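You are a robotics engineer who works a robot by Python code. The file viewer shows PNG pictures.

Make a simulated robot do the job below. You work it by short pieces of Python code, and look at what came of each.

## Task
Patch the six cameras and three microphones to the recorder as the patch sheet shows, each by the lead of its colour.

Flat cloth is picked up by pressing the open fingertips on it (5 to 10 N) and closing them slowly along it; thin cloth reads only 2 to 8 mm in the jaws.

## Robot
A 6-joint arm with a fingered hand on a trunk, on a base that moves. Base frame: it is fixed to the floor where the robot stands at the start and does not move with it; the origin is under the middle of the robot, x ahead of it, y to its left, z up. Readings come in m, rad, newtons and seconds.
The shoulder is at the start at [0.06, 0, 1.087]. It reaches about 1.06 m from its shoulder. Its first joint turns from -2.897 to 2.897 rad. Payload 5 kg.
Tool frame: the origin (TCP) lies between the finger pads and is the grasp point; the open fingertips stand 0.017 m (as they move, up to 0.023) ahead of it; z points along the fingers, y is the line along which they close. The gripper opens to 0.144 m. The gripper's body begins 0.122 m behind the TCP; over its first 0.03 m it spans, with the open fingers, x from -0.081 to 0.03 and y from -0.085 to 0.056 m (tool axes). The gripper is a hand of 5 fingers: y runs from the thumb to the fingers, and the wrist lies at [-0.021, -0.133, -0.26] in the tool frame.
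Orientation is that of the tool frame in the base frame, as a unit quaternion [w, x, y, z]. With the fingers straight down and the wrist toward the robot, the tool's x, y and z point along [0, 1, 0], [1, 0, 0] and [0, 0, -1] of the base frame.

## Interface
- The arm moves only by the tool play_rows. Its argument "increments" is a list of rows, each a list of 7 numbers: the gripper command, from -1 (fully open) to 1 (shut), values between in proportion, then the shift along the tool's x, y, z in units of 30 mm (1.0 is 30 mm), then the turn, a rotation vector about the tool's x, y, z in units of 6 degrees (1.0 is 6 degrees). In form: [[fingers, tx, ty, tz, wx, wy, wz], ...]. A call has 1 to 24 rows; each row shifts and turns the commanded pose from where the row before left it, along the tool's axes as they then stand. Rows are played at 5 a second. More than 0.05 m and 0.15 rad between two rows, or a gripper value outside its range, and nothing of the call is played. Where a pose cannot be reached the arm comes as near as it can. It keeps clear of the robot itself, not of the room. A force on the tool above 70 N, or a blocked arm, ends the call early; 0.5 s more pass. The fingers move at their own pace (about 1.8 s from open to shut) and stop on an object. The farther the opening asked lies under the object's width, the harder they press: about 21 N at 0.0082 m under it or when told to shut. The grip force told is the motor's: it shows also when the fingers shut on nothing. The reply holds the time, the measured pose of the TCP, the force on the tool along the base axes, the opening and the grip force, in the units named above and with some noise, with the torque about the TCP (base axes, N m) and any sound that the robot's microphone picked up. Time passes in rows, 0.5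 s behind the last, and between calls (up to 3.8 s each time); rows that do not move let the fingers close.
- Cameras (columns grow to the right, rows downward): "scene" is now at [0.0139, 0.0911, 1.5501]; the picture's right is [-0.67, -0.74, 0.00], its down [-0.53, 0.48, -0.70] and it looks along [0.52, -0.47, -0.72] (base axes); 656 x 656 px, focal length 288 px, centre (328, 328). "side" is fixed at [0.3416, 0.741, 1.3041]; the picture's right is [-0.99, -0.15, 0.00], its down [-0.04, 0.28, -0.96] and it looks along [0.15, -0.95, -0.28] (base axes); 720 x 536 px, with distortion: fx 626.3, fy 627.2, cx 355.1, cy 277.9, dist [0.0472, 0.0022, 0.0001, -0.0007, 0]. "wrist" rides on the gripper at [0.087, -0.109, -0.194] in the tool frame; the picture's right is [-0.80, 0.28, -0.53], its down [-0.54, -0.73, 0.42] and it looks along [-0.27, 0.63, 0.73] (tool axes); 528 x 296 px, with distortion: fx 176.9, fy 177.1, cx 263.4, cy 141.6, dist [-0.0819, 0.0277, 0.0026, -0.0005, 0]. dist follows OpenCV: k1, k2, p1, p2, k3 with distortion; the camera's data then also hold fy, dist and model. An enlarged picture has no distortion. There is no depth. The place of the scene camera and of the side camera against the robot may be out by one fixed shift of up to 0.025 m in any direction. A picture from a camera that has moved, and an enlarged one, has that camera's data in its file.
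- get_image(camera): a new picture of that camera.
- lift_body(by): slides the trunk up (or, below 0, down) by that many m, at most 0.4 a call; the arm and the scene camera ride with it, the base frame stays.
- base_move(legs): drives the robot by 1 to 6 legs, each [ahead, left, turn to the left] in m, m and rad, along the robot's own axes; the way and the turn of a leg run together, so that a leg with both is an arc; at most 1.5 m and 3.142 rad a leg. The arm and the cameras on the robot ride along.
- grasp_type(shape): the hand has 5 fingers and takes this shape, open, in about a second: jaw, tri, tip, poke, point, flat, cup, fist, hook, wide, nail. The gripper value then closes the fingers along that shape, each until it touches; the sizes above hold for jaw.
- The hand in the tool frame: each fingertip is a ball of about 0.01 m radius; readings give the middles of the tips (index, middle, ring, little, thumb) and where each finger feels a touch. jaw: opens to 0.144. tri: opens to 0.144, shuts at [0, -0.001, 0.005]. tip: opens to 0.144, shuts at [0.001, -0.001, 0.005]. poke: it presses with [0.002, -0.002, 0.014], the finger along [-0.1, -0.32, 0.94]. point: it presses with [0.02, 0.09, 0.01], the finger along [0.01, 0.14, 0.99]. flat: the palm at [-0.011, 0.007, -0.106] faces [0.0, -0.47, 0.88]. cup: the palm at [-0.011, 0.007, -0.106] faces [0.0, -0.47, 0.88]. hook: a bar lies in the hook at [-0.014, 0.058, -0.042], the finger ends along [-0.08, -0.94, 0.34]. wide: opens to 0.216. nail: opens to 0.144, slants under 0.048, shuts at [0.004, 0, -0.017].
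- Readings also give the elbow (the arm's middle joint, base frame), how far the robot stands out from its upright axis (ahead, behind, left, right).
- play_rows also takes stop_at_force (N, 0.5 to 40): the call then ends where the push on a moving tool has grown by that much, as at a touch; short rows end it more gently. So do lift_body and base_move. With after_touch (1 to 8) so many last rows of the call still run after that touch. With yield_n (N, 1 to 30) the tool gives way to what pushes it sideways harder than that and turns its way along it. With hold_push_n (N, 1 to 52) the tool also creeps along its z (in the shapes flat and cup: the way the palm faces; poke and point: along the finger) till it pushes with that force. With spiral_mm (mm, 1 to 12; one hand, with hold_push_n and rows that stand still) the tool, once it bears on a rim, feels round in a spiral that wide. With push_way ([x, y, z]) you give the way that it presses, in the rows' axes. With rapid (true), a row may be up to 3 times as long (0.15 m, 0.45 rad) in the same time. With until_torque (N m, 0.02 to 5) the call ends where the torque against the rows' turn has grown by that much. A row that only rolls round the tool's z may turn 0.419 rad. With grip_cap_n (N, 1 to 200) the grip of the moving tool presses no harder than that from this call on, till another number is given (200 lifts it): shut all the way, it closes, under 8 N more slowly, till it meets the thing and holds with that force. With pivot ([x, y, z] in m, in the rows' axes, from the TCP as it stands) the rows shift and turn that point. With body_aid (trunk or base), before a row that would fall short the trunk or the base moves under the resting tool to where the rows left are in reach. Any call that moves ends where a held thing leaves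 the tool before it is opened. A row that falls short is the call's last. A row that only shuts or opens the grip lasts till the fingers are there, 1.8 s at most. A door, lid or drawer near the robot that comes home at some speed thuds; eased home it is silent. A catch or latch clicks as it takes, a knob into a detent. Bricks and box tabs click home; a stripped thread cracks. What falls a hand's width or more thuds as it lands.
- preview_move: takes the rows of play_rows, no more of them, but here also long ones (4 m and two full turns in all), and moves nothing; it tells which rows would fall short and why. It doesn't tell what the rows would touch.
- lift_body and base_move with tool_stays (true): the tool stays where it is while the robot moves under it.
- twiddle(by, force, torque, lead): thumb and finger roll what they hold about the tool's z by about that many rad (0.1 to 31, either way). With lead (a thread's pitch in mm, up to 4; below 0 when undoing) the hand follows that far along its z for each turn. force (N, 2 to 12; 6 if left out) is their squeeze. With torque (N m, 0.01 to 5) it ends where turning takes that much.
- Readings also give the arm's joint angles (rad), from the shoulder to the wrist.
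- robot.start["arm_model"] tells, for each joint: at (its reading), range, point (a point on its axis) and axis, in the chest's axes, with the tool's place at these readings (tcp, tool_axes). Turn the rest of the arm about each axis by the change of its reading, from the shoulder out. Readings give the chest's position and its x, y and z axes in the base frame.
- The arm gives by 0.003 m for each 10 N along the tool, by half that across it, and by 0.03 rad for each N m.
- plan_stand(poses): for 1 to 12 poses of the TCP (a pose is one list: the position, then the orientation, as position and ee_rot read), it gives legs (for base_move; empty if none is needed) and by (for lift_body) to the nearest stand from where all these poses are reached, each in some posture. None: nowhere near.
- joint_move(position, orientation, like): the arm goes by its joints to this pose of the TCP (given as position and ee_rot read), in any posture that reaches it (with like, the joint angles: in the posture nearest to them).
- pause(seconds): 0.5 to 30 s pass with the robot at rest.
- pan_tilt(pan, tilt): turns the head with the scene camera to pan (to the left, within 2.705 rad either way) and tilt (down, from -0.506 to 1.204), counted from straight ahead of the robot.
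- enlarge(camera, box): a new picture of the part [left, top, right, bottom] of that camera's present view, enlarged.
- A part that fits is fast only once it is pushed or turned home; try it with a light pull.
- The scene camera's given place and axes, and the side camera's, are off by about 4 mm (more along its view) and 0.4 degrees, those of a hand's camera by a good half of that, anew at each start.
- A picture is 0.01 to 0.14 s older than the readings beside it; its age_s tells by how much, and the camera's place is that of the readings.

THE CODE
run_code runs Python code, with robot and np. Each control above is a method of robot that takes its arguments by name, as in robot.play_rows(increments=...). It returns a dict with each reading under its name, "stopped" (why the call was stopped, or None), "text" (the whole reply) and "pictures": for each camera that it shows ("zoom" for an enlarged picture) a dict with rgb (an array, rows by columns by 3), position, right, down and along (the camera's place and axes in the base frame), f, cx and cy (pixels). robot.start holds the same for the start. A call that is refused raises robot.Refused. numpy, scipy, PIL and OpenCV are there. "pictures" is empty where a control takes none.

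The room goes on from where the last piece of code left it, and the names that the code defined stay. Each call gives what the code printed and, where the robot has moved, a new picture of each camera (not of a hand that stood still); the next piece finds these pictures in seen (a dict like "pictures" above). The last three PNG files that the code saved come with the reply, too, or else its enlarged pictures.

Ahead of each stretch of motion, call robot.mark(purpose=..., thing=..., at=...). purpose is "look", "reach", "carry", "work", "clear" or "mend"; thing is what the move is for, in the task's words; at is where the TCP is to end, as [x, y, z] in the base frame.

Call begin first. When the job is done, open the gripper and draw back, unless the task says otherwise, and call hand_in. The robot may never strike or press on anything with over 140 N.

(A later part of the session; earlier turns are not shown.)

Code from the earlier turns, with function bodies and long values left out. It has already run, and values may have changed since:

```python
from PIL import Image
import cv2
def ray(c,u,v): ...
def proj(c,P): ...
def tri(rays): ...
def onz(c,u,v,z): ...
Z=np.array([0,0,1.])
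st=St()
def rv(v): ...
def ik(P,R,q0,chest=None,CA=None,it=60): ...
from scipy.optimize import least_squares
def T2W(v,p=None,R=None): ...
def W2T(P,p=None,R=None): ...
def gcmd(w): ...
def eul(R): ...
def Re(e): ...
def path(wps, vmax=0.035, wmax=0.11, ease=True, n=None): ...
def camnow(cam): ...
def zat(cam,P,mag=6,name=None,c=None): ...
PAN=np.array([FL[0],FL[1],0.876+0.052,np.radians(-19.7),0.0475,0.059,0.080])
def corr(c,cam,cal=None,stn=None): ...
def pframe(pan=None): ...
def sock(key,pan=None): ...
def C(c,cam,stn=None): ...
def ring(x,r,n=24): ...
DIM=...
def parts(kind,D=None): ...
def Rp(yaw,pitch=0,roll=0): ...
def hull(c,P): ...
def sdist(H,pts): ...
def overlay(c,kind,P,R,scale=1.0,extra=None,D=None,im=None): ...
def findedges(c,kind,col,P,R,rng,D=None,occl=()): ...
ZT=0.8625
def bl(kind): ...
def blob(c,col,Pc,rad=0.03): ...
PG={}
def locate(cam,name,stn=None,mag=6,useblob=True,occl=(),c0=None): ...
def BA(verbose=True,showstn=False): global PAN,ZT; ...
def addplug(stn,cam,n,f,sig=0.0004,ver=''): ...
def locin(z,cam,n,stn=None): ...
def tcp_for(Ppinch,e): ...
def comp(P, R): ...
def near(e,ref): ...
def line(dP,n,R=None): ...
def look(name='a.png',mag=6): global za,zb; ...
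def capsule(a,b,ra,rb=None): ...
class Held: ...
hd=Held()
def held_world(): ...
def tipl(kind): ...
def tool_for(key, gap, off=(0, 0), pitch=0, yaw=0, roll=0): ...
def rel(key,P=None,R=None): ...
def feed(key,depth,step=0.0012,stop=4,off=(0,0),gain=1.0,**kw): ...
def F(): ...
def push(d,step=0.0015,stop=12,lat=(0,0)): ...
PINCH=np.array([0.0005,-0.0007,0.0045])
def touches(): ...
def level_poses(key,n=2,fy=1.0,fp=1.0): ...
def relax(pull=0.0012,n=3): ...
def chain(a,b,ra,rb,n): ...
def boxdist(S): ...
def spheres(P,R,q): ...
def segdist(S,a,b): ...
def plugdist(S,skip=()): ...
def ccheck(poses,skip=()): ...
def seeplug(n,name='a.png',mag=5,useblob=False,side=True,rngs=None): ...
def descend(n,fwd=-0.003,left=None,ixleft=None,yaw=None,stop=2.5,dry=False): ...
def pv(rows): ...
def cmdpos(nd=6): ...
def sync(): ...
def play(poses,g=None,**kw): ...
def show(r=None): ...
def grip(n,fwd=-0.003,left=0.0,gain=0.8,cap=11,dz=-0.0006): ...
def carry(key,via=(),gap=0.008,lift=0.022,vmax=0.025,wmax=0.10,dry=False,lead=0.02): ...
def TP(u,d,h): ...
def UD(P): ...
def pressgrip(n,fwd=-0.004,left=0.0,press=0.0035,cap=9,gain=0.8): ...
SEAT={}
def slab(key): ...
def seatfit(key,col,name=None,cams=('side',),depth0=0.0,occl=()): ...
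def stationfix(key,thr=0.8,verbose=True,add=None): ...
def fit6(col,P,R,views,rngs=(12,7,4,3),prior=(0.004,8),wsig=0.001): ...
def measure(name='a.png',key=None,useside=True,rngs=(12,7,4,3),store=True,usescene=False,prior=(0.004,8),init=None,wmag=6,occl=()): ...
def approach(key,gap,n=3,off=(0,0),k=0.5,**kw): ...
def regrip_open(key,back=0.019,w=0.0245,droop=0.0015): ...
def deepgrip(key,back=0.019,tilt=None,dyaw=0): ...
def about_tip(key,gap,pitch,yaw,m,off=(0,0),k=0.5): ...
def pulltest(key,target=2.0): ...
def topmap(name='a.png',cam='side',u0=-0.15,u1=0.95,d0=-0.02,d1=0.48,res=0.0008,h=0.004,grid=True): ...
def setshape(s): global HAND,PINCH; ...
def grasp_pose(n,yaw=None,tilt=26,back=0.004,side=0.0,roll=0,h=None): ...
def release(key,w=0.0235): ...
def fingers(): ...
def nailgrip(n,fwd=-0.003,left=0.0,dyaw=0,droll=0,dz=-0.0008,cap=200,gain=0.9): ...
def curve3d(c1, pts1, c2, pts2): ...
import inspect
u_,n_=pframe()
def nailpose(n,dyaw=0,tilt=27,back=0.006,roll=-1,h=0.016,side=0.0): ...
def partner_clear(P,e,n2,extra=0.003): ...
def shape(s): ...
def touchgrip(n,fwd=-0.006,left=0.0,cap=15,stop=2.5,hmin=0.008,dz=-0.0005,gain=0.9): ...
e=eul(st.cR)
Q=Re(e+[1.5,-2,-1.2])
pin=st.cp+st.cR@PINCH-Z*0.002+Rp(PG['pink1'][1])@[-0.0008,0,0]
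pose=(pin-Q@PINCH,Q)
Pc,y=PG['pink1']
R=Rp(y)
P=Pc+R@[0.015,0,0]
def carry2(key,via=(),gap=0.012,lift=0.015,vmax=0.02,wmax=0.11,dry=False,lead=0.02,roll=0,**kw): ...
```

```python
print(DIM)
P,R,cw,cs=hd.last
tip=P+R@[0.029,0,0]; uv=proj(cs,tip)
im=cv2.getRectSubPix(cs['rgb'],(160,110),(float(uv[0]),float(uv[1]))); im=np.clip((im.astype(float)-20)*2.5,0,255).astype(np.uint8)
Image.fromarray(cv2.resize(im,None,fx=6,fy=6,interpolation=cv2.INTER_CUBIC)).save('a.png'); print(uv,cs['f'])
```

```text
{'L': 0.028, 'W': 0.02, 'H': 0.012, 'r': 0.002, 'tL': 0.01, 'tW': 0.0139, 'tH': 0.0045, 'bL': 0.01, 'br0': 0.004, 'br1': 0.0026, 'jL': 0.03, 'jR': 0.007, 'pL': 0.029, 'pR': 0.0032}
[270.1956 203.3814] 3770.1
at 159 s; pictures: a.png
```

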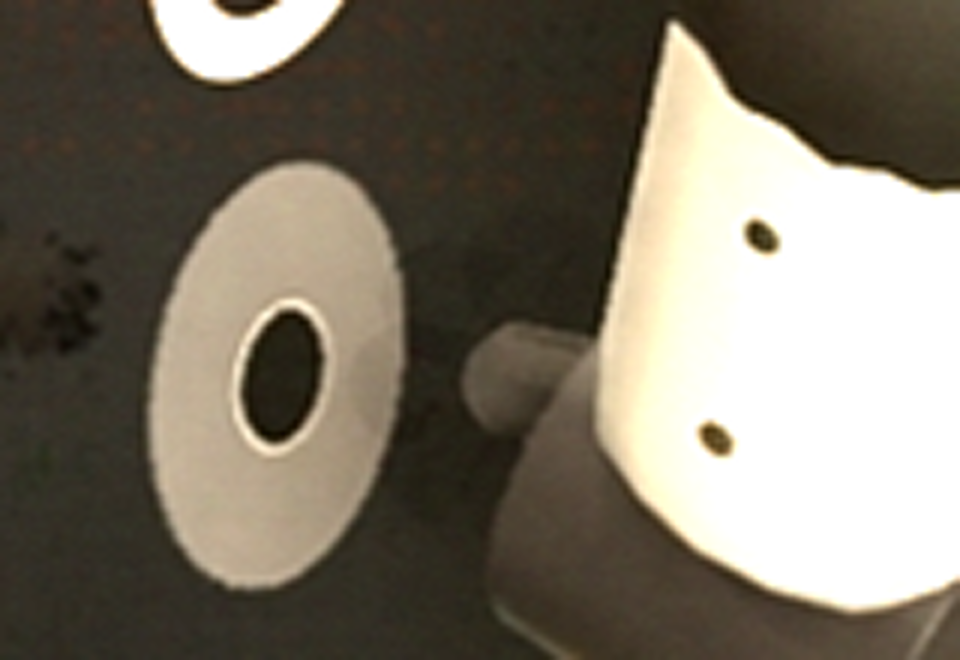

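```python
from scipy.ndimage import map_coordinates, gaussian_filter
def inpoly(H,pts,m=0.0): return np.array([cv2.pointPolygonTest(H.astype(np.float32),(float(p[0]),float(p[1])),True)>-m for p in pts])
def pinshift(c,P,R,occl,rng_mm=3.0,L=0.016,pr=0.0029):
    pin=np.r_[ring(0.029-L,pr),ring(0.0278,pr),ring(0.029,pr-0.0009)]; H=hull(c,P+pin@R.T)
    ppm=c['f']/((P-c['position'])@c['along']); pts=[]; nrm=[]; cen=H.mean(0)
    for a,b in zip(H,np.roll(H,-1,0)):
        l=np.linalg.norm(b-a)
        if l<1e-6: continue
        t=(b-a)/l; nn=np.array([t[1],-t[0]]); nn*=np.sign(nn@(a-cen))
        m=max(1,int(round(l/1.5)))
        for s in (np.arange(m)+.5)/m: pts.append(a+(b-a)*s); nrm.append(np.r_[nn,l/m])
    pts=np.array(pts); nrm=np.array(nrm); t0=proj(c,P+R@[0.029-L,0,0]); t1=proj(c,P+R@[0.029,0,0]); ax=(t1-t0)/np.linalg.norm(t1-t0)
    ok=(nrm[:,:2]@ax>-0.3)
    for Q in occl: ok&=~inpoly(hull(c,Q),pts,1.0)
    pts,nrm=pts[ok],nrm[ok]
    if len(pts)<8: return None
    G=gaussian_filter(np.log(c['rgb'].astype(float).mean(-1)+15),0.9); gy,gx=np.gradient(G); rg=rng_mm*ppm/1000; best=[]
    for dx in np.arange(-rg,rg+.01,0.5):
        for dy in np.arange(-rg,rg+.01,0.5):
            X=pts+[dx,dy]; g=map_coordinates(gx,X.T[::-1],order=1)*nrm[:,0]+map_coordinates(gy,X.T[::-1],order=1)*nrm[:,1]
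            best.append((np.sum(np.minimum(np.abs(g),0.09)*nrm[:,2])/nrm[:,2].sum()*np.exp(-0.15*(dx*dx+dy*dy)/rg**2),dx,dy))
    b=max(best); return t1+[b[1],b[2]],np.array(b[1:])/ppm*1000,b[0],pts+[b[1],b[2]]
def tipfix(key=None,name='a.png',store=True,side_px=None,rs=3.0,Ls=0.007):
    P,R,cw,cs=hd.last; th,ix,rest=fingers(); oc=[slab(key)] if key else []
    fw=pinshift(cw,P,R,th+ix+oc,1.0,0.022); fs=pinshift(cs,P,R,[],rs,Ls)
    tip0=P+R@[0.029,0,0]; uw=fw[0] if fw else proj(cw,tip0); us=fs[0] if side_px is None else proj(cs,tip0)+np.array(side_px)
    o,dr=ray(cw,*uw); o2,d2=ray(cs,*us); ts=np.linspace(-0.008,0.008,161)+(tip0-o)@dr/(dr@dr); X=o+ts[:,None]*dr
    er=np.linalg.norm(proj(cs,X)-us,axis=1); tip=X[er.argmin()]
    rear=P+R@[-0.026,0,0]; a=(tip-rear)/np.linalg.norm(tip-rear); w=np.cross(R[:,0],a); R2=rv(w)@R; P2=tip-a*0.029
    print('tip shift wrist',None if fw is None else fw[1].round(1),'side',fs[1].round(1),'score %.3f'%fs[2],'miss %.1f mm'%(er.min()/(cs['f']/((P-cs['position'])@cs['along']))*1000))
    if store: hd.p=W2T(P2); hd.R=st.R.T@R2
    ims=[]
    for c,f,k in ((cw,fw,1.6),(cs,fs,2.2)):
        ppm=c['f']/((P-c['position'])@c['along']); sc=12000/ppm; c2=dict(c); c2['rgb']=np.clip((c['rgb'].astype(float)-10)*(k if c is cs else 1.2),0,255).astype(np.uint8)
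        im=overlay(c2,'jack',P2,R2,sc,None if f is None else f[3][::2]); uv=(proj(c,P2+a*0.018)+.5)*sc-.5
        if key:
            u,n=pframe(); Q=np.array([sock(key)+0.0035*(u*np.cos(t)+Z*np.sin(t)) for t in np.arange(16)*np.pi/8]); cv2.polylines(im,[np.round(((proj(c,Q)+.5)*sc-.5)*16).astype(np.int32)],True,(0,255,0),1,cv2.LINE_AA,4)
        ims.append(cv2.getRectSubPix(im,(700,400),(float(round(uv[0]))+.5,float(round(uv[1]))+.5)))
    Image.fromarray(np.concatenate(ims,1)).save(name)
    if key: rel(key,P2,R2)
    return P2,R2
tipfix('L7'); touches()
```

```text
tip shift wrist [-0.2  0.5] side [0.2 2.1] score 0.064 miss 0.0 mm
tip vs L7: right 0.6 up 2.3 gap 13.2 mm | yaw -3.2 pitch 0.6 roll 2.0
 finger 0 in plug frame: touch [-21.3  -6.3   4.3] ball [-21.8 -13.7   6.5]
 finger 4 in plug frame: touch [-20.6   5.3   4.3] ball [-22.2  13.9   7.3]
at 159 s; pictures: a.png
```

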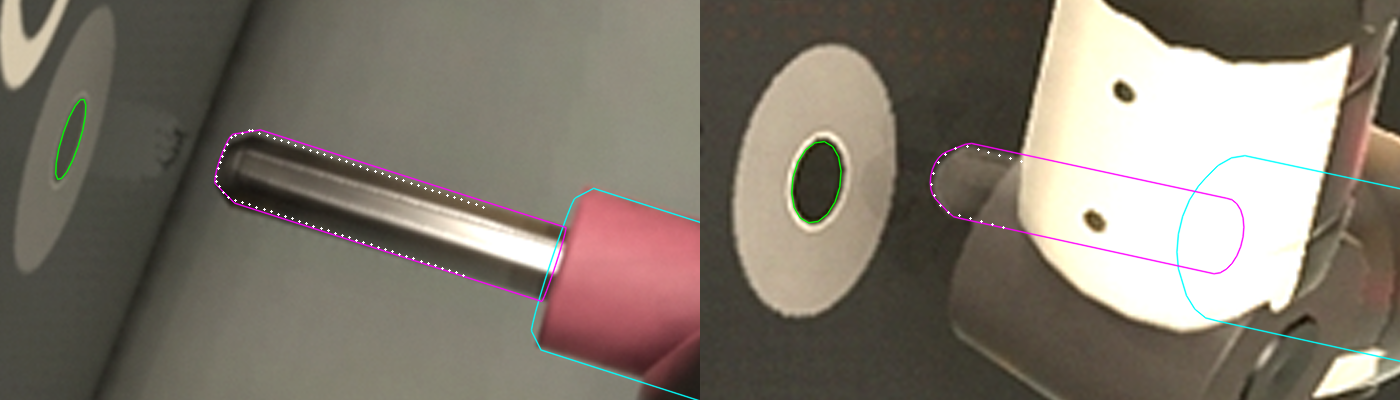

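```python
pinshift.__defaults__=(3.0,0.016,0.0031)
r=approach('L7',0.003,n=3); show()
measure('b.png',key='L7',prior=(0.002,3)); tipfix('L7',Ls=0.012); touches()
```

```text
t 159.7 p [ 0.6501 -0.364   0.9029] eul [-21.5  23.2  -0.2] | off cmd (in,right,up) 0.4 0.7 -0.7 | F back 0.5 right -0.7 up 0.3 | open 0.0047 grip 6.9
  tips [0.0048, 0.0108, -0.016] [0.0041, -0.0167, -0.0184] touch [[0.0039, 0.0041, -0.0142], None, None, None, [0.0044, -0.0083, -0.0139]] q [ 0.356  0.552  1.714 -1.272  0.923  2.211]
station fix [ 0.1 -0.9  0.3 -0.6  1.8  1. ] ['L6', 'L7', 'L8', 'L9', 'U5', 'U6', 'U7', 'U8', 'U9'] [('L5', 87)]
plug in tool [21.8 -3.1 -4.7] ypr in grip [3.6 6.6 2.1] pts [54, 19] err mm 0.08 wrist shift [ 0.5  0.1 -0. ]
tip vs L7: right 0.7 up 2.4 gap 3.6 mm | yaw 1.0 pitch 2.8 roll 2.2
tip shift wrist [0.  0.3] side [-0.3  1.3] score 0.051 miss 0.5 mm
tip vs L7: right 1.2 up 1.0 gap 3.5 mm | yaw 0.5 pitch 1.3 roll 2.2
 finger 0 in plug frame: touch [-20.6  -5.7   3.1] ball [-20.8 -12.3   5.4]
 finger 4 in plug frame: touch [-19.4   6.6   2.5] ball [-20.9  15.3   6.2]
at 160 s; pictures: scene, wrist, side, b.png, a.png
```

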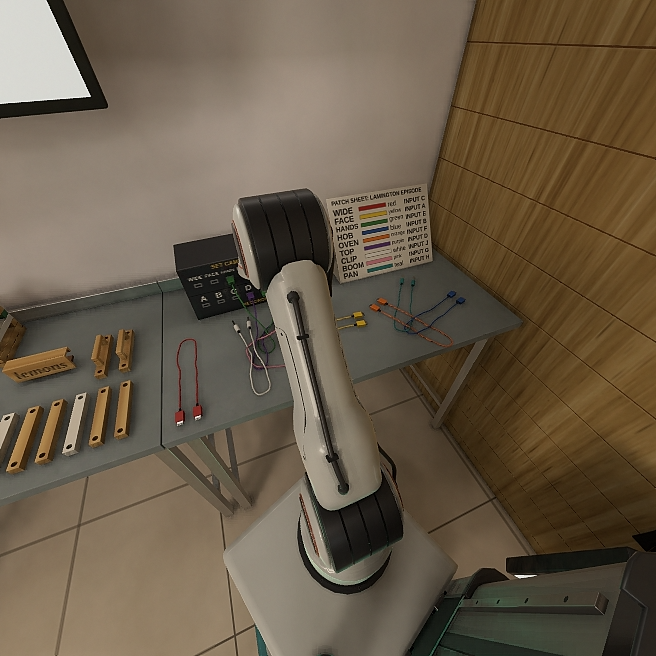

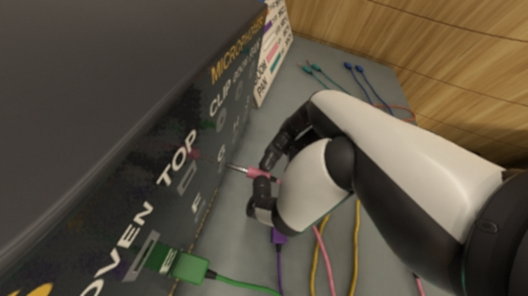

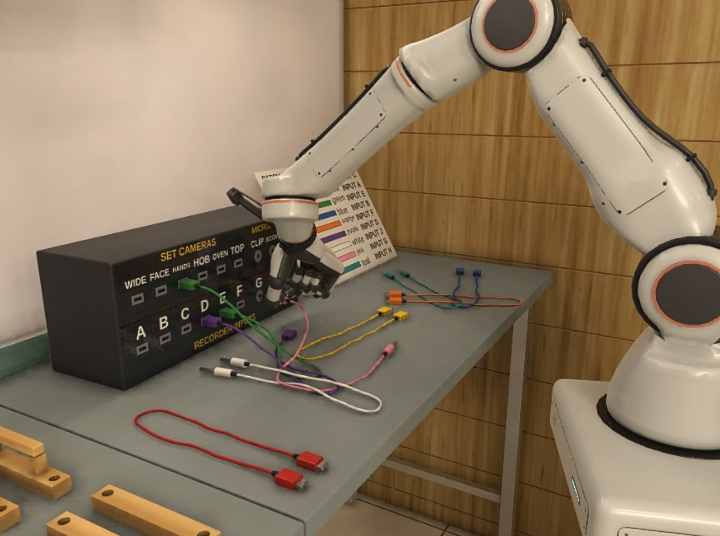

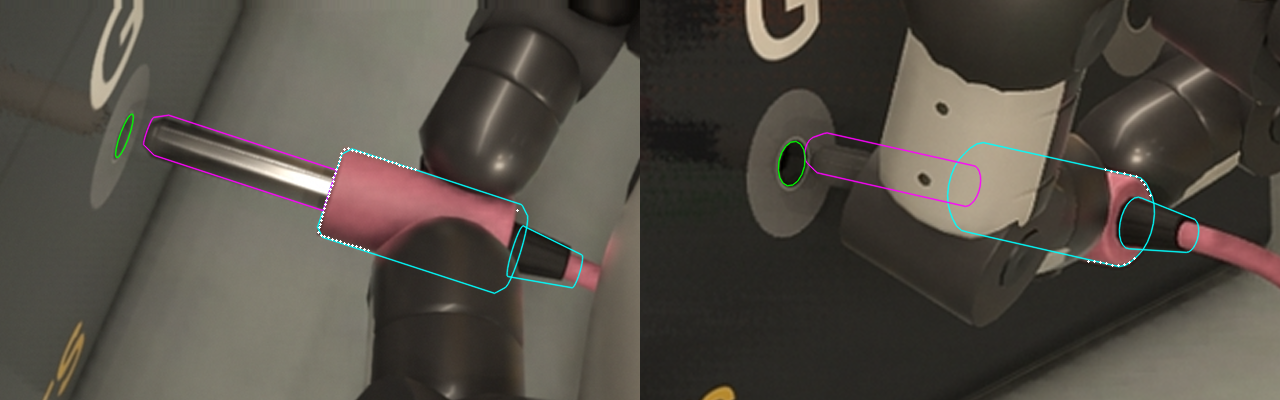

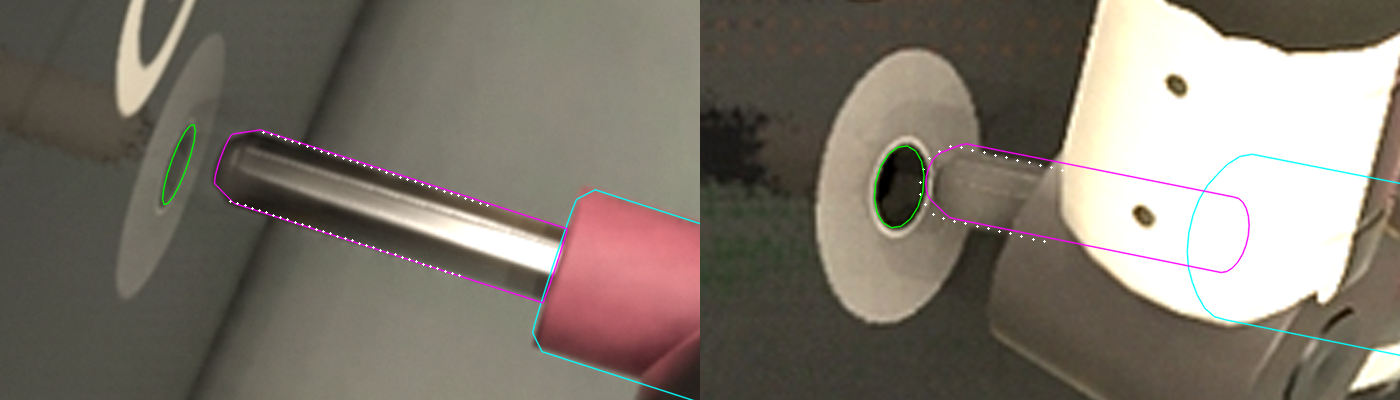

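```python
robot.mark(purpose='work',thing='pink plug into input G',at=list(st.p+n_*0.032))
r=feed('L7',0.016,step=0.003,stop=4,gain=0.7); show()
measure('b.png',key='L7',prior=(0.003,3),store=False); touches()
```

```text
STOPPED: stopped in row 8: the force on the tool changed by as much as was asked; the commanded pose now lies on the ro
t 161.8 p [ 0.6617 -0.3679  0.9031] eul [-21.4  23.3  -0.3] | off cmd (in,right,up) -0.1 0.8 0.3 | F back 1.7 right -0.1 up 1.0 | open 0.0043 grip 9.8
  tips [0.0048, 0.0108, -0.016] [0.0032, -0.017, -0.0179] touch [[0.0035, 0.0035, -0.0133], None, None, None, [0.0049, -0.0094, -0.0128]] q [ 0.354  0.583  1.665 -1.262  0.935  2.187]
station fix [-0.3 -1.   0.3  1.3  0.2  1.8] ['L8', 'L9', 'U6', 'U7', 'U8', 'U9'] [('L5', 90)]
plug in tool [21.5 -4.  -3.6] ypr in grip [3.2 6.4 2.2] pts [57, 18] err mm 0.08 wrist shift [ 0.5  0.1 -0. ]
tip vs L7: right -0.2 up 1.6 gap -8.8 mm | yaw 0.7 pitch 2.7 roll 2.1
 finger 0 in plug frame: touch [-20.6  -5.2   2.1] ball [-20.8 -12.3   5.4]
 finger 4 in plug frame: touch [-18.4   7.6   1.6] ball [-21.5  15.6   5.4]
at 162 s; pictures: scene, wrist, side, b.png
```

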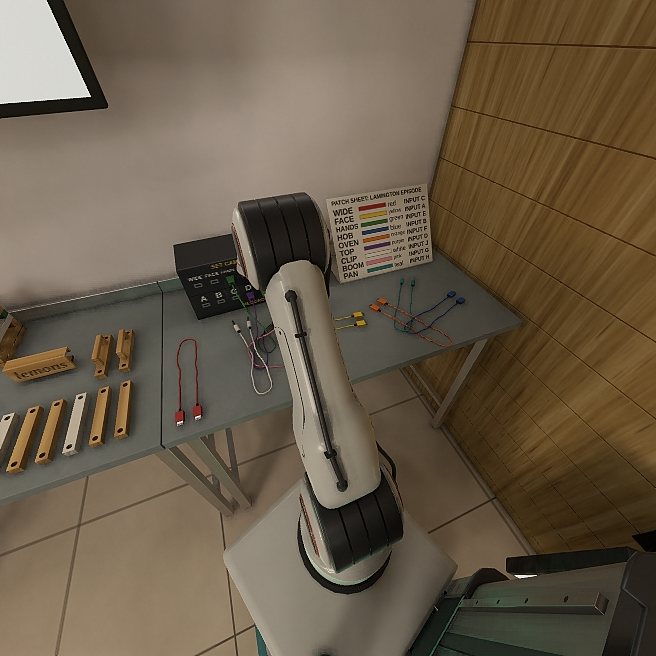

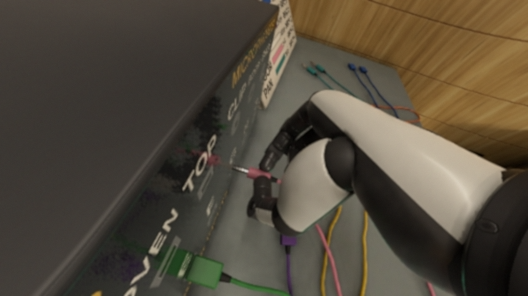

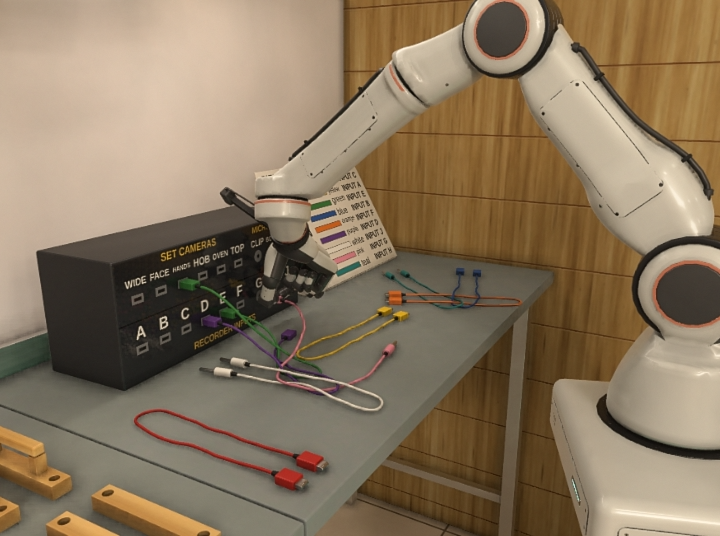

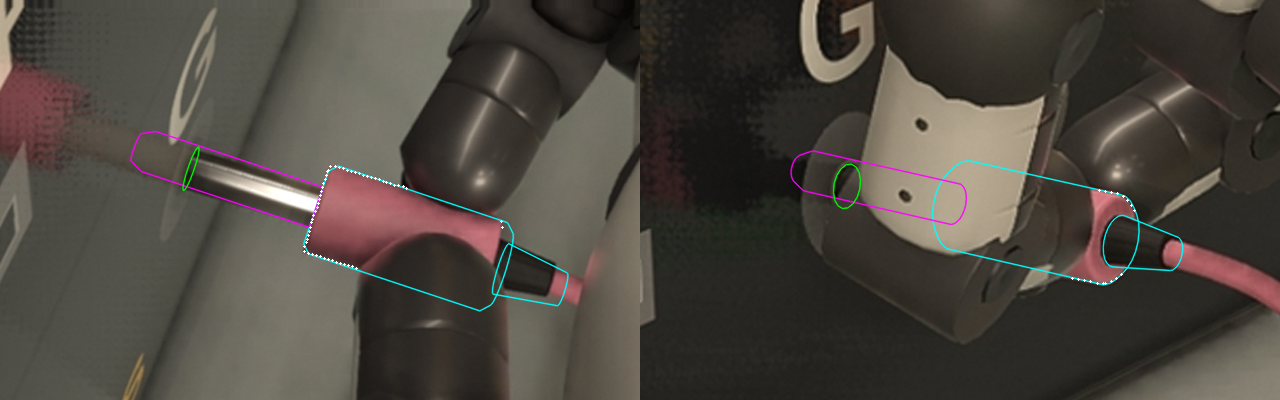

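```python
poses=[(st.cp+n_*a-u_*b,st.cR) for a,b in ((0.002,0.0002),(0.006,0.0008),(0.010,0.0012),(0.014,0.0014),(0.018,0.0015))]
r=play(poses,stop_at_force=14,grip_cap_n=200); show()
measure('b.png',key='L7',prior=(0.004,3),store=False,rngs=(20,12,7,4,3)); touches()
```

```text
t 163.2 p [ 0.6739 -0.3718  0.9042] eul [-21.5  23.2  -0.2] | off cmd (in,right,up) -5.3 2.0 1.4 | F back 13.6 right -2.8 up 1.5 | open 0.0049 grip 21.2
  tips [0.0059, 0.0097, -0.0156] [0.0016, -0.0154, -0.018] touch [[0.003, 0.0029, -0.0122], None, None, None, [0.005, -0.0081, -0.0123]] q [ 0.351  0.618  1.609 -1.248  0.955  2.157]
station fix [-1.1  0.2  0.7  0.2  1.  -0.1] [] [('L5', 94)]
plug in tool [18.1 -3.2 -3.5] ypr in grip [3.  5.5 2.2] pts [56, 17] err mm 0.08 wrist shift [ 0.1 -0.   0.1]
tip vs L7: right 0.4 up 0.7 gap -18.5 mm | yaw 0.4 pitch 1.7 roll 2.2
 finger 0 in plug frame: touch [-20.6  -4.6   0.9] ball [-19.6 -11.3   5.4]
 finger 4 in plug frame: touch [-18.2   6.3   1.2] ball [-23.1  14.    4.9]
at 163 s; pictures: scene, wrist, side, b.png
```

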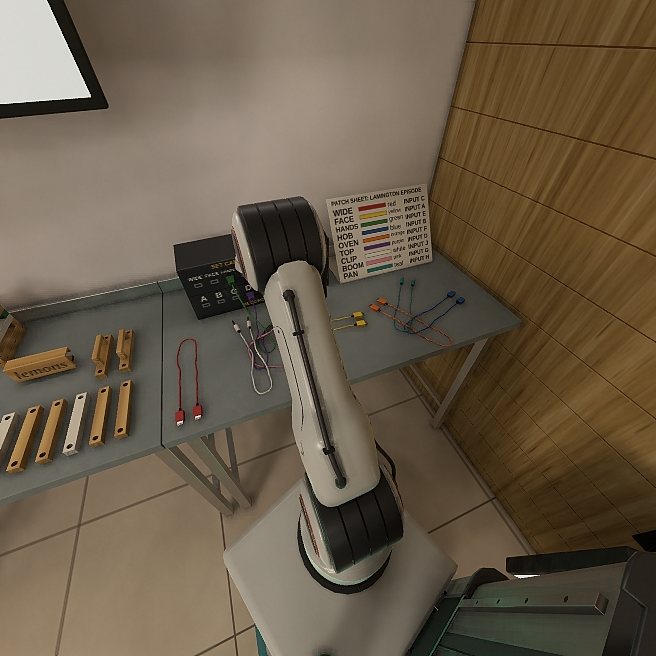

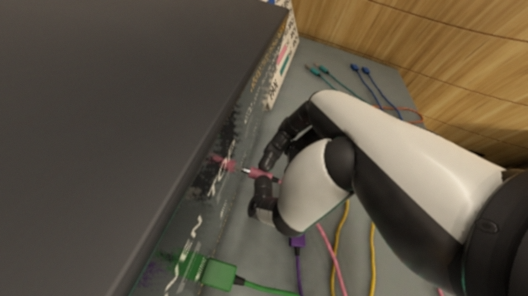

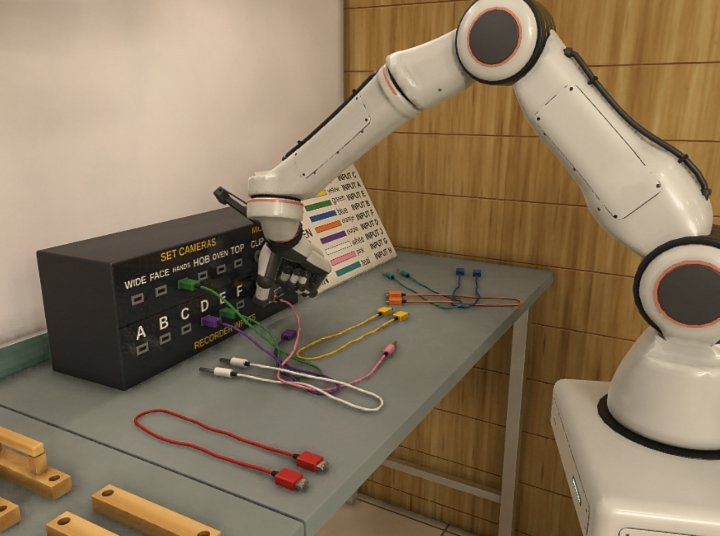

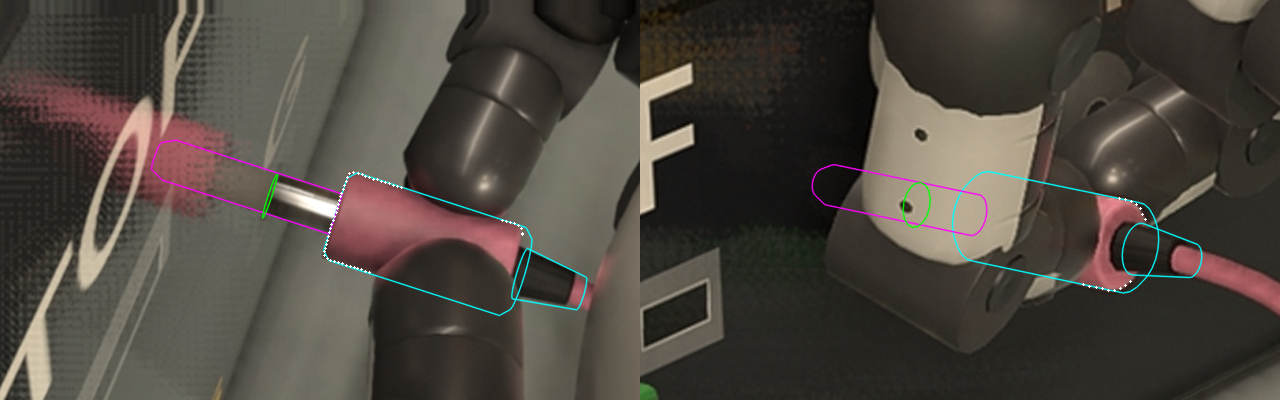

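```python
poses=[(st.cp+n_*a-u_*b,st.cR) for a,b in ((0.002,0.0008),(0.006,0.0013),(0.010,0.0015),(0.013,0.0018),(0.015,0.002))]
r=play(poses,stop_at_force=9); show()
P,R=held_world()
measure('b.png',key='L7',prior=(0.004,3),store=False,rngs=(20,12,7,4,3),init=(P-n_*0.004,R)); touches()
```

```text
HEARD snap
STOPPED: stopped in row 5: the force on the tool changed by as much as was asked; the commanded pose now lies on the ro
t 164.8 p [ 0.6854 -0.3732  0.9035] eul [-21.8  23.4  -0.1] | off cmd (in,right,up) -0.6 0.7 0.8 | F back 5.4 right -0.4 up 3.3 | open 0.0046 grip 20.9
  tips [0.006, 0.0108, -0.0161] [0.0011, -0.0163, -0.0182] touch [[0.0034, 0.0031, -0.011], None, None, None, [0.0043, -0.0085, -0.0114]] q [ 0.349  0.642  1.566 -1.237  0.969  2.138]
station fix [-0.4 -0.5  0.3 -0.6  0.5 -0.2] [] [('L5', 96)]
plug in tool [19.2 -0.5 -2.9] ypr in grip [1.9 3.5 2.3] pts [21, 19] err mm 0.06 wrist shift [ 0.3  0.1 -0.1]
tip vs L7: right 1.5 up -1.0 gap -31.0 mm | yaw -0.9 pitch -0.1 roll 2.3
 finger 0 in plug frame: touch [-19.8  -4.9  -0.1] ball [-19.7 -12.4   5.9]
 finger 4 in plug frame: touch [-18.5   6.7   0.1] ball [-23.6  15.    4.9]
at 165 s; pictures: scene, wrist, side, b.png
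```

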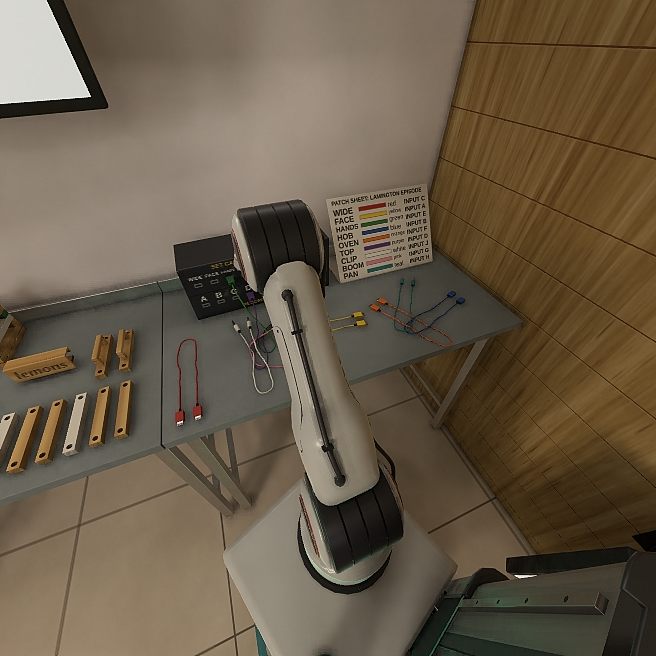

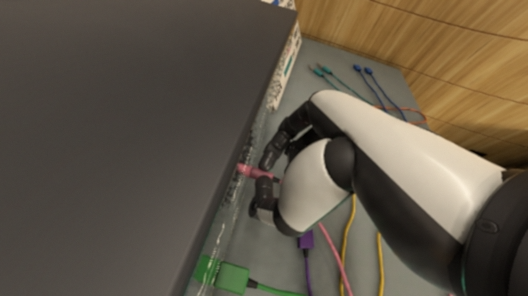

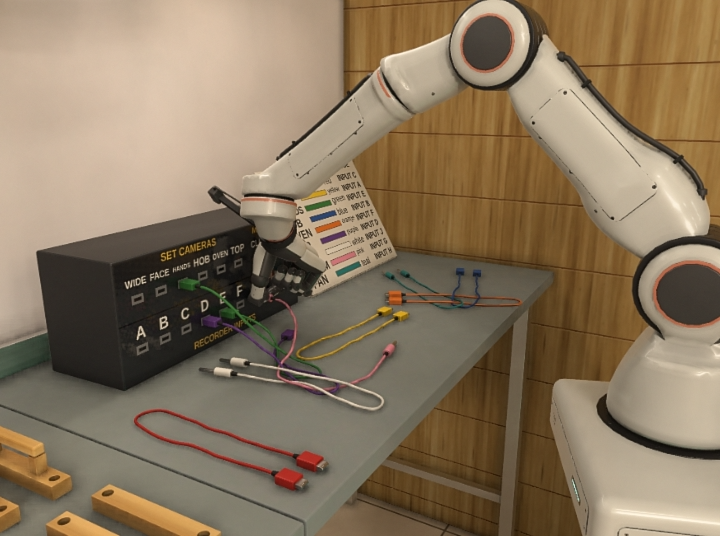

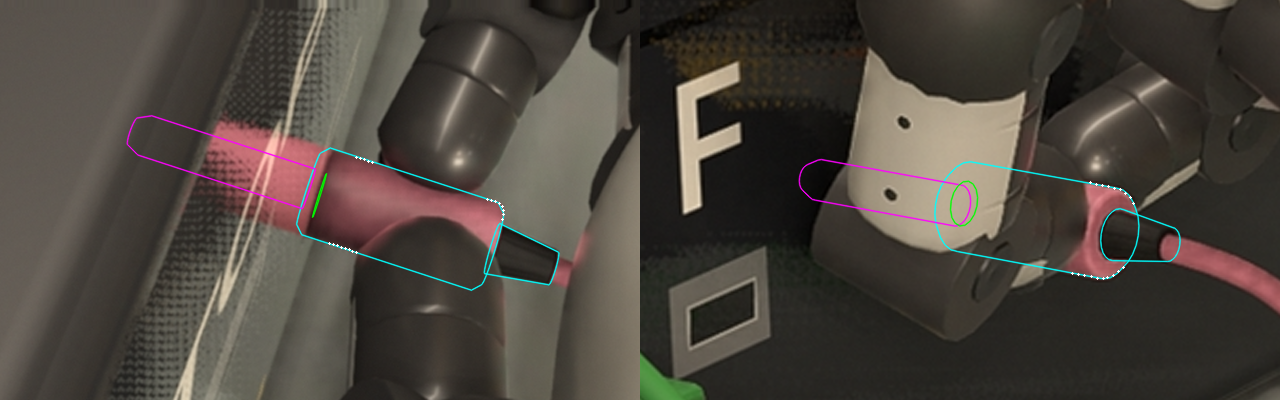

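```python
DIM['jL']=0.028
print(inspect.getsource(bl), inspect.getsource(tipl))
r=pulltest('L7',2.5)
r=release('L7',0.026)
e0=eul(st.cR); p=st.cp
poses=path([(p+Z*0.012-n_*0.003,e0),(p+Z*0.032-n_*0.015+u_*0.004,e0),(TP(0.42,0.10,0.11),[-30,25,0])],vmax=0.03)
ccheck(poses); r=play(poses); show()
z1=zat('side',TP(0.68,0.24,0),4.5); Image.fromarray(z1['rgb']).save('a.png')
z1=zat('wrist',TP(0.68,0.22,0),3.5); Image.fromarray(cv2.resize(z1['rgb'],None,fx=2,fy=2,interpolation=cv2.INTER_CUBIC)).save('b.png')
z1=zat('scene',TP(0.70,0.24,0),5); Image.fromarray(z1['rgb']).save('c.png')
```

```text
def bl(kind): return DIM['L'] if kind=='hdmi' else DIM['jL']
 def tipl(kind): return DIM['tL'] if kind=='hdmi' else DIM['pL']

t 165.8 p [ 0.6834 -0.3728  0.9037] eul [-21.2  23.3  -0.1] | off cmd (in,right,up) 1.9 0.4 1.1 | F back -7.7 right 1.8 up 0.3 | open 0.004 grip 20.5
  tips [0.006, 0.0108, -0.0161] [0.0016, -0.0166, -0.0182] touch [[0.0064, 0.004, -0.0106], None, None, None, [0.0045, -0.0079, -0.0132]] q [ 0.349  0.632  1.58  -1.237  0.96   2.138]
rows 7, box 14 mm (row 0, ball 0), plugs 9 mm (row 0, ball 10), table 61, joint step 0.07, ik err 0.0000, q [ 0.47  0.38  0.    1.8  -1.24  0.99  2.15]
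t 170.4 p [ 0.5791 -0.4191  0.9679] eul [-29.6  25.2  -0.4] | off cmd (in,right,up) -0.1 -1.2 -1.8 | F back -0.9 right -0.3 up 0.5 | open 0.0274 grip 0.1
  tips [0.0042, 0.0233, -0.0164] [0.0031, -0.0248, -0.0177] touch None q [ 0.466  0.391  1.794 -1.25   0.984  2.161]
at 170 s; pictures: scene, wrist, side, a.png, b.png, c.png
```

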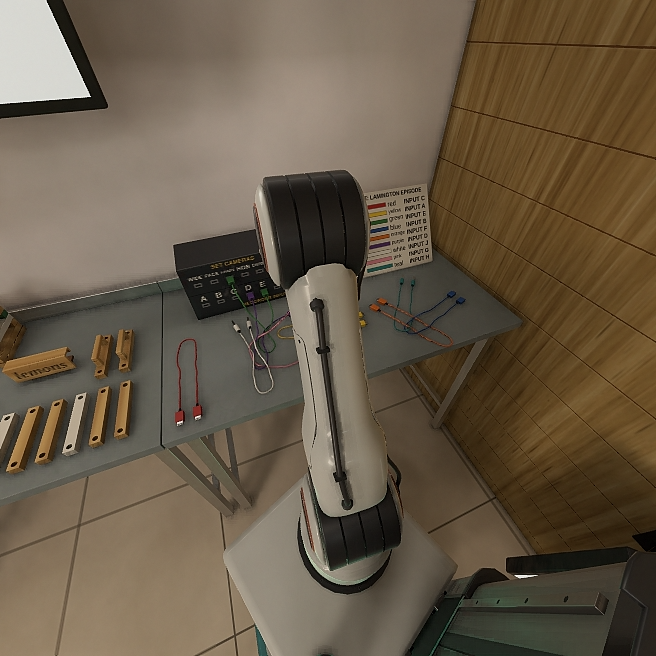

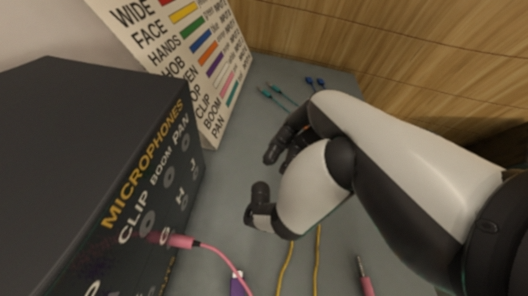

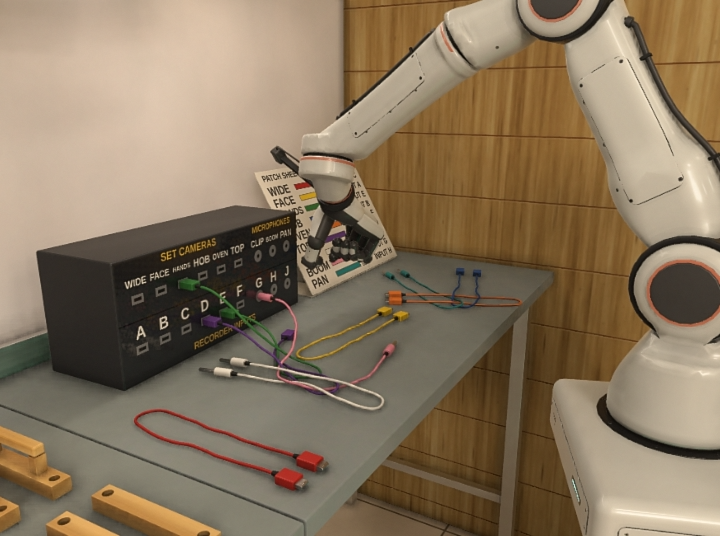

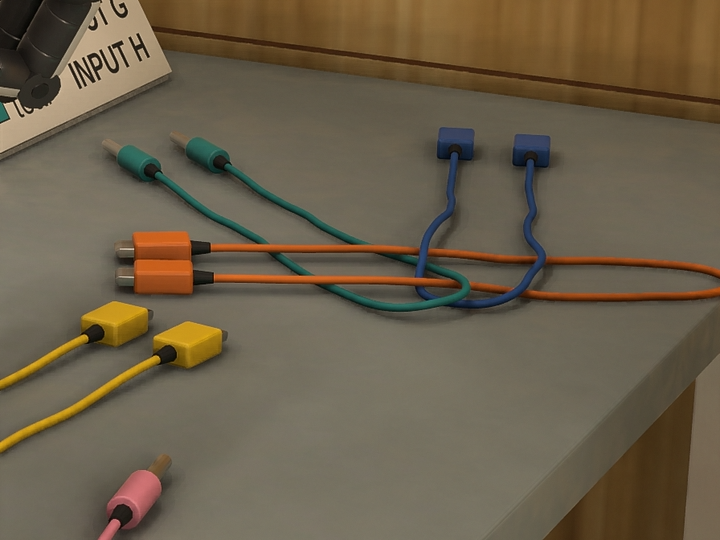

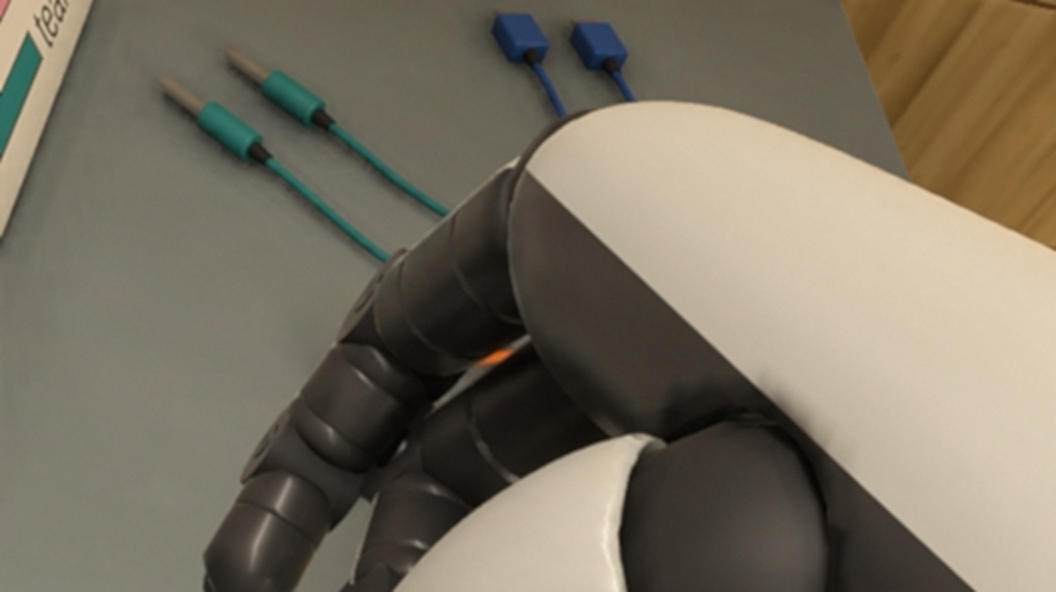

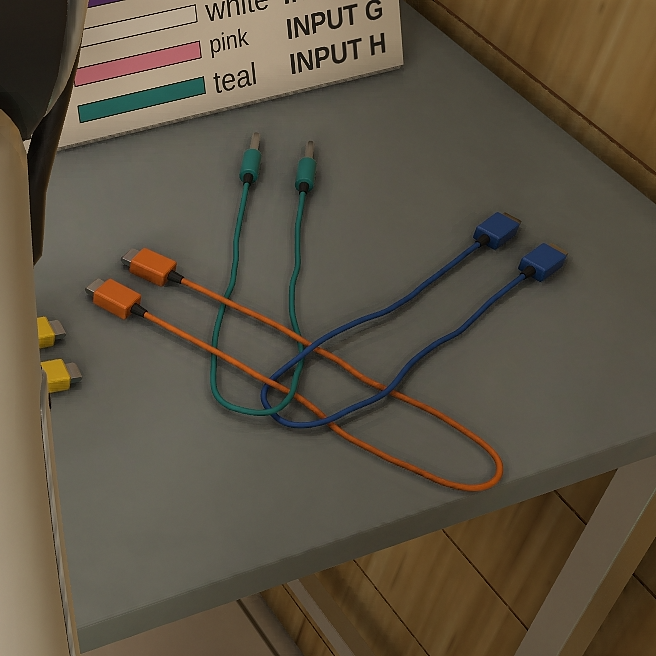

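```python
im=seatfit('L7','pink'); ims=[cv2.resize(im,(720,540))]
for nm in ('teal1','teal2'):
    for cam in ('side','scene'):
        f=locate(cam,nm); print(nm,cam,UD(f['Pc']).round(4),round(f['yaw'],1),len(f['E']),round(f['e'],2))
        if cam=='side': PG[nm]=[f['Pc'],f['yaw']]
        if cam=='scene' and nm=='teal1': ims.append(cv2.resize(overlay(f['c'],f['kind'],f['P'],Rp(f['yaw']),1.0,f['E']),(540,540)))
Image.fromarray(np.concatenate(ims,1)).save('a.png')
cs=C(camnow('side'),'side'); cc=C(camnow('scene'),'scene')
for a,b in (((398,256),(432,262)),((351,158),(427,184))):
    print('sheet corner',UD(tri([ray(cs,*a),ray(cc,*b)])[0]).round(3))
print(UD(onz(cs,305,298,ZT)).round(3))
P,e=nailpose('teal1',-13,h=0.012,back=0.006); q,err=ik(P,Re(e),st.q); print(P,e,q.round(2),err)
S=spheres(P,Re(e),q); X=np.array([np.r_[UD(s[:3]),s[3]] for s in S]); o=np.argsort(X[:,1]-X[:,3]+0.3*X[:,2])[:5]; print(X[o].round(3))
```

```text
L7 pink gap to panel -1.6 mm, right -0.0 up -0.1, yaw 7.8 pitch 4.3 roll 0.0 [73]
teal1 side [0.7413 0.0944 0.007 ] -58.4 48 0.57
teal1 scene [0.7421 0.0943 0.007 ] -59.0 32 0.34
teal2 side [0.7744 0.1205 0.007 ] -58.5 48 0.56
teal2 scene [0.7749 0.1206 0.007 ] -58.9 33 0.39
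sheet corner [0.933 0.031 0.007]
sheet corner [ 0.946 -0.123  0.264]
[ 0.513 -0.006 -0.   ]
[ 0.4772 -0.7259  0.8552] [np.float64(-71.35313375414152), 27, -1] [ 0.83  1.22  0.    0.69 -1.27  1.5   1.99] 1.1467783387777662e-05
[[0.659 0.007 0.218 0.02 ]
 [0.702 0.061 0.019 0.012]
 [0.695 0.065 0.033 0.013]
 [0.71  0.068 0.017 0.011]
 [0.655 0.014 0.208 0.009]]
at 170 s; pictures: a.png
```

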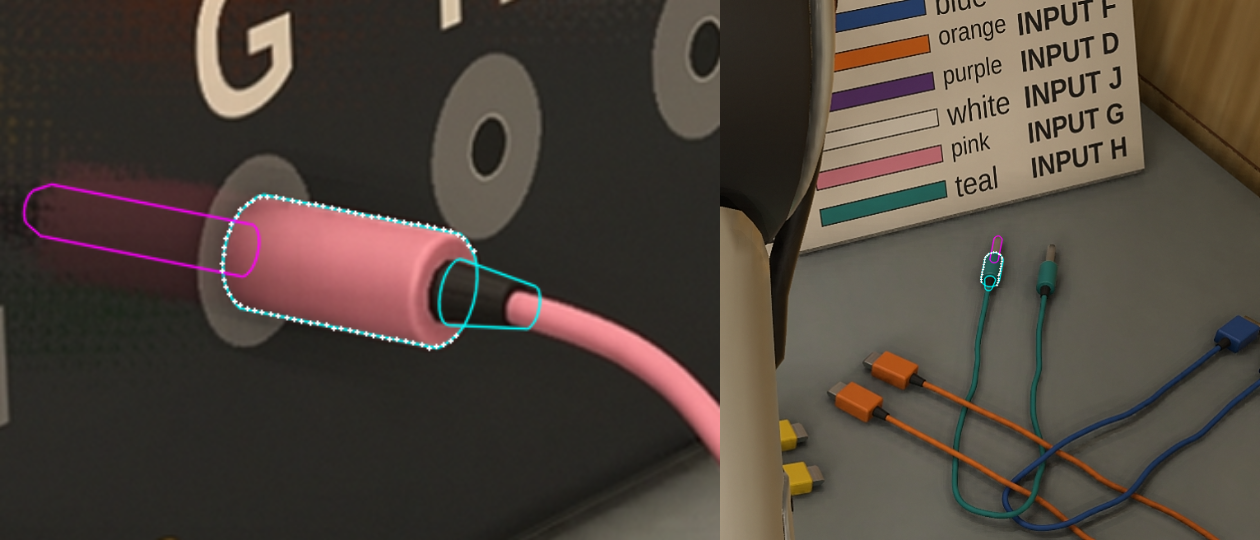

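```python
fx=stationfix('L7')
cw=corr(zat('wrist',sock('L7')-n_*0.015,6),'wrist',None,fx); cs=C(zat('side',sock('L7')-n_*0.015,6),'side')
P=sock('L7'); R=Rp(np.degrees(PAN[3]))
Es=[findedges(c,'jack','pink',P,R,r_,None,[]) for c,r_ in ((cw,12),(cs,10))]
def mk(x):
    D=dict(DIM); D['jL']=x[0]; D['jR']=x[1]; return D,sock('L7')-n_*x[2],Rp(np.degrees(PAN[3])+x[3],x[4])
def res(x):
    D,P,R=mk(x); body=parts('jack',D)['body']
    return np.concatenate([sdist(hull(c,P+body@R.T),E)*((P-c['position'])@c['along'])/c['f']/0.00015 for c,E in zip((cw,cs),Es)])
s=least_squares(res,[0.029,0.007,0,0,0],x_scale=[.001,.001,.001,2,2],loss='cauchy'); print(s.x,[len(E) for E in Es],np.median(abs(s.fun))*.15)
D,P,R=mk(s.x)
a=overlay(cw,'jack',P,R,2,Es[0],D); b=overlay(cs,'jack',P,R,3,Es[1],D)
uv=(proj(cs,P-n_*0.015)+.5)*3; b=cv2.getRectSubPix(b,(600,a.shape[0]),(float(uv[0]),float(uv[1])))
Image.fromarray(np.concatenate([a,b],1)).save('a.png')
```

```text
station fix [-1.1  0.8 -0.5  0.7  0.4  0.2] ['L8', 'L9', 'U7', 'U8', 'U9'] []
[ 0.0287  0.007  -0.0002 -1.1862  1.0087] [113, 72] 0.09487286046394772
at 170 s; pictures: a.png
```

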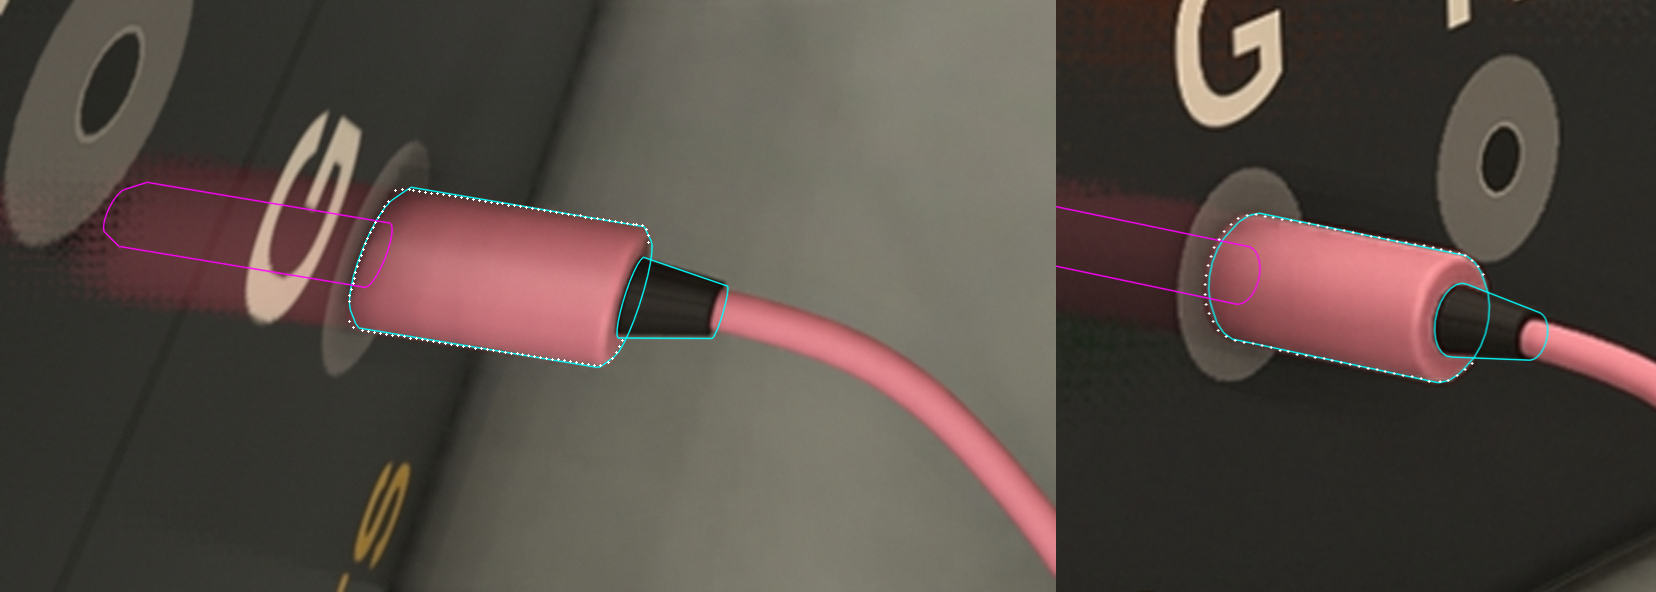

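```python
DIM['jL']=0.029; SEAT['L7']=('pink',sock('L7')+n_*0.0005,Rp(np.degrees(PAN[3])-1.0,1.0))
P,e=nailpose('teal1',-12,h=0.0175,back=0.006,tilt=26,roll=-2.5,side=0.003)
robot.mark(purpose='reach',thing='teal lead, first plug',at=list(P))
poses=path([(TP(0.60,0.125,0.095),[-50,25,0]),(P+Z*0.035-u_*0.008,e),(P,e)],vmax=0.032,wmax=0.10)
poses=poses[:-2]+[(P+Z*0.006,Re(e)),(P+Z*0.002,Re(e)),(P,Re(e))]
print([round(UD(p)[2],3) for p,_ in poses]); ccheck(poses); r=play(poses,gcmd(0.0235)); show()
seeplug('teal1')
```

```text
[np.float64(0.11), np.float64(0.109), np.float64(0.108), np.float64(0.106), np.float64(0.102), np.float64(0.099), np.float64(0.094), np.float64(0.088), np.float64(0.079), np.float64(0.068), np.float64(0.052), np.float64(0.028), np.float64(0.007), np.float64(0.003), np.float64(0.001)]
rows 15, box 44 mm (row 14, ball 56), plugs 94 mm (row 0, ball 3), table 7, joint step 0.22, ik err 0.0001, q [ 0.82  1.24  0.    0.63 -1.3   1.55  1.93]
t 173.8 p [ 0.4797 -0.7254  0.8624] eul [-70.3  26.   -2.5] | off cmd (in,right,up) 0.7 1.1 1.8 | F back -0.7 right -0.2 up 0.7 | open 0.023 grip 0.1
  tips [0.0032, 0.0221, -0.0148] [0.0023, -0.0222, -0.0181] touch None q [ 0.824  1.243  0.621 -1.3    1.557  1.929]
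teal1 moved [ 0.3 -0.3  0. ] yaw -59.1 pts 60 err 0.25
   index ball from plug middle (fwd,left,over table) [ -8.9 -19.9  18.3]
   thumb ball from plug middle (fwd,left,over table) [-1.7 24.  19.1]
at 174 s; pictures: scene, wrist, side, a.png
```

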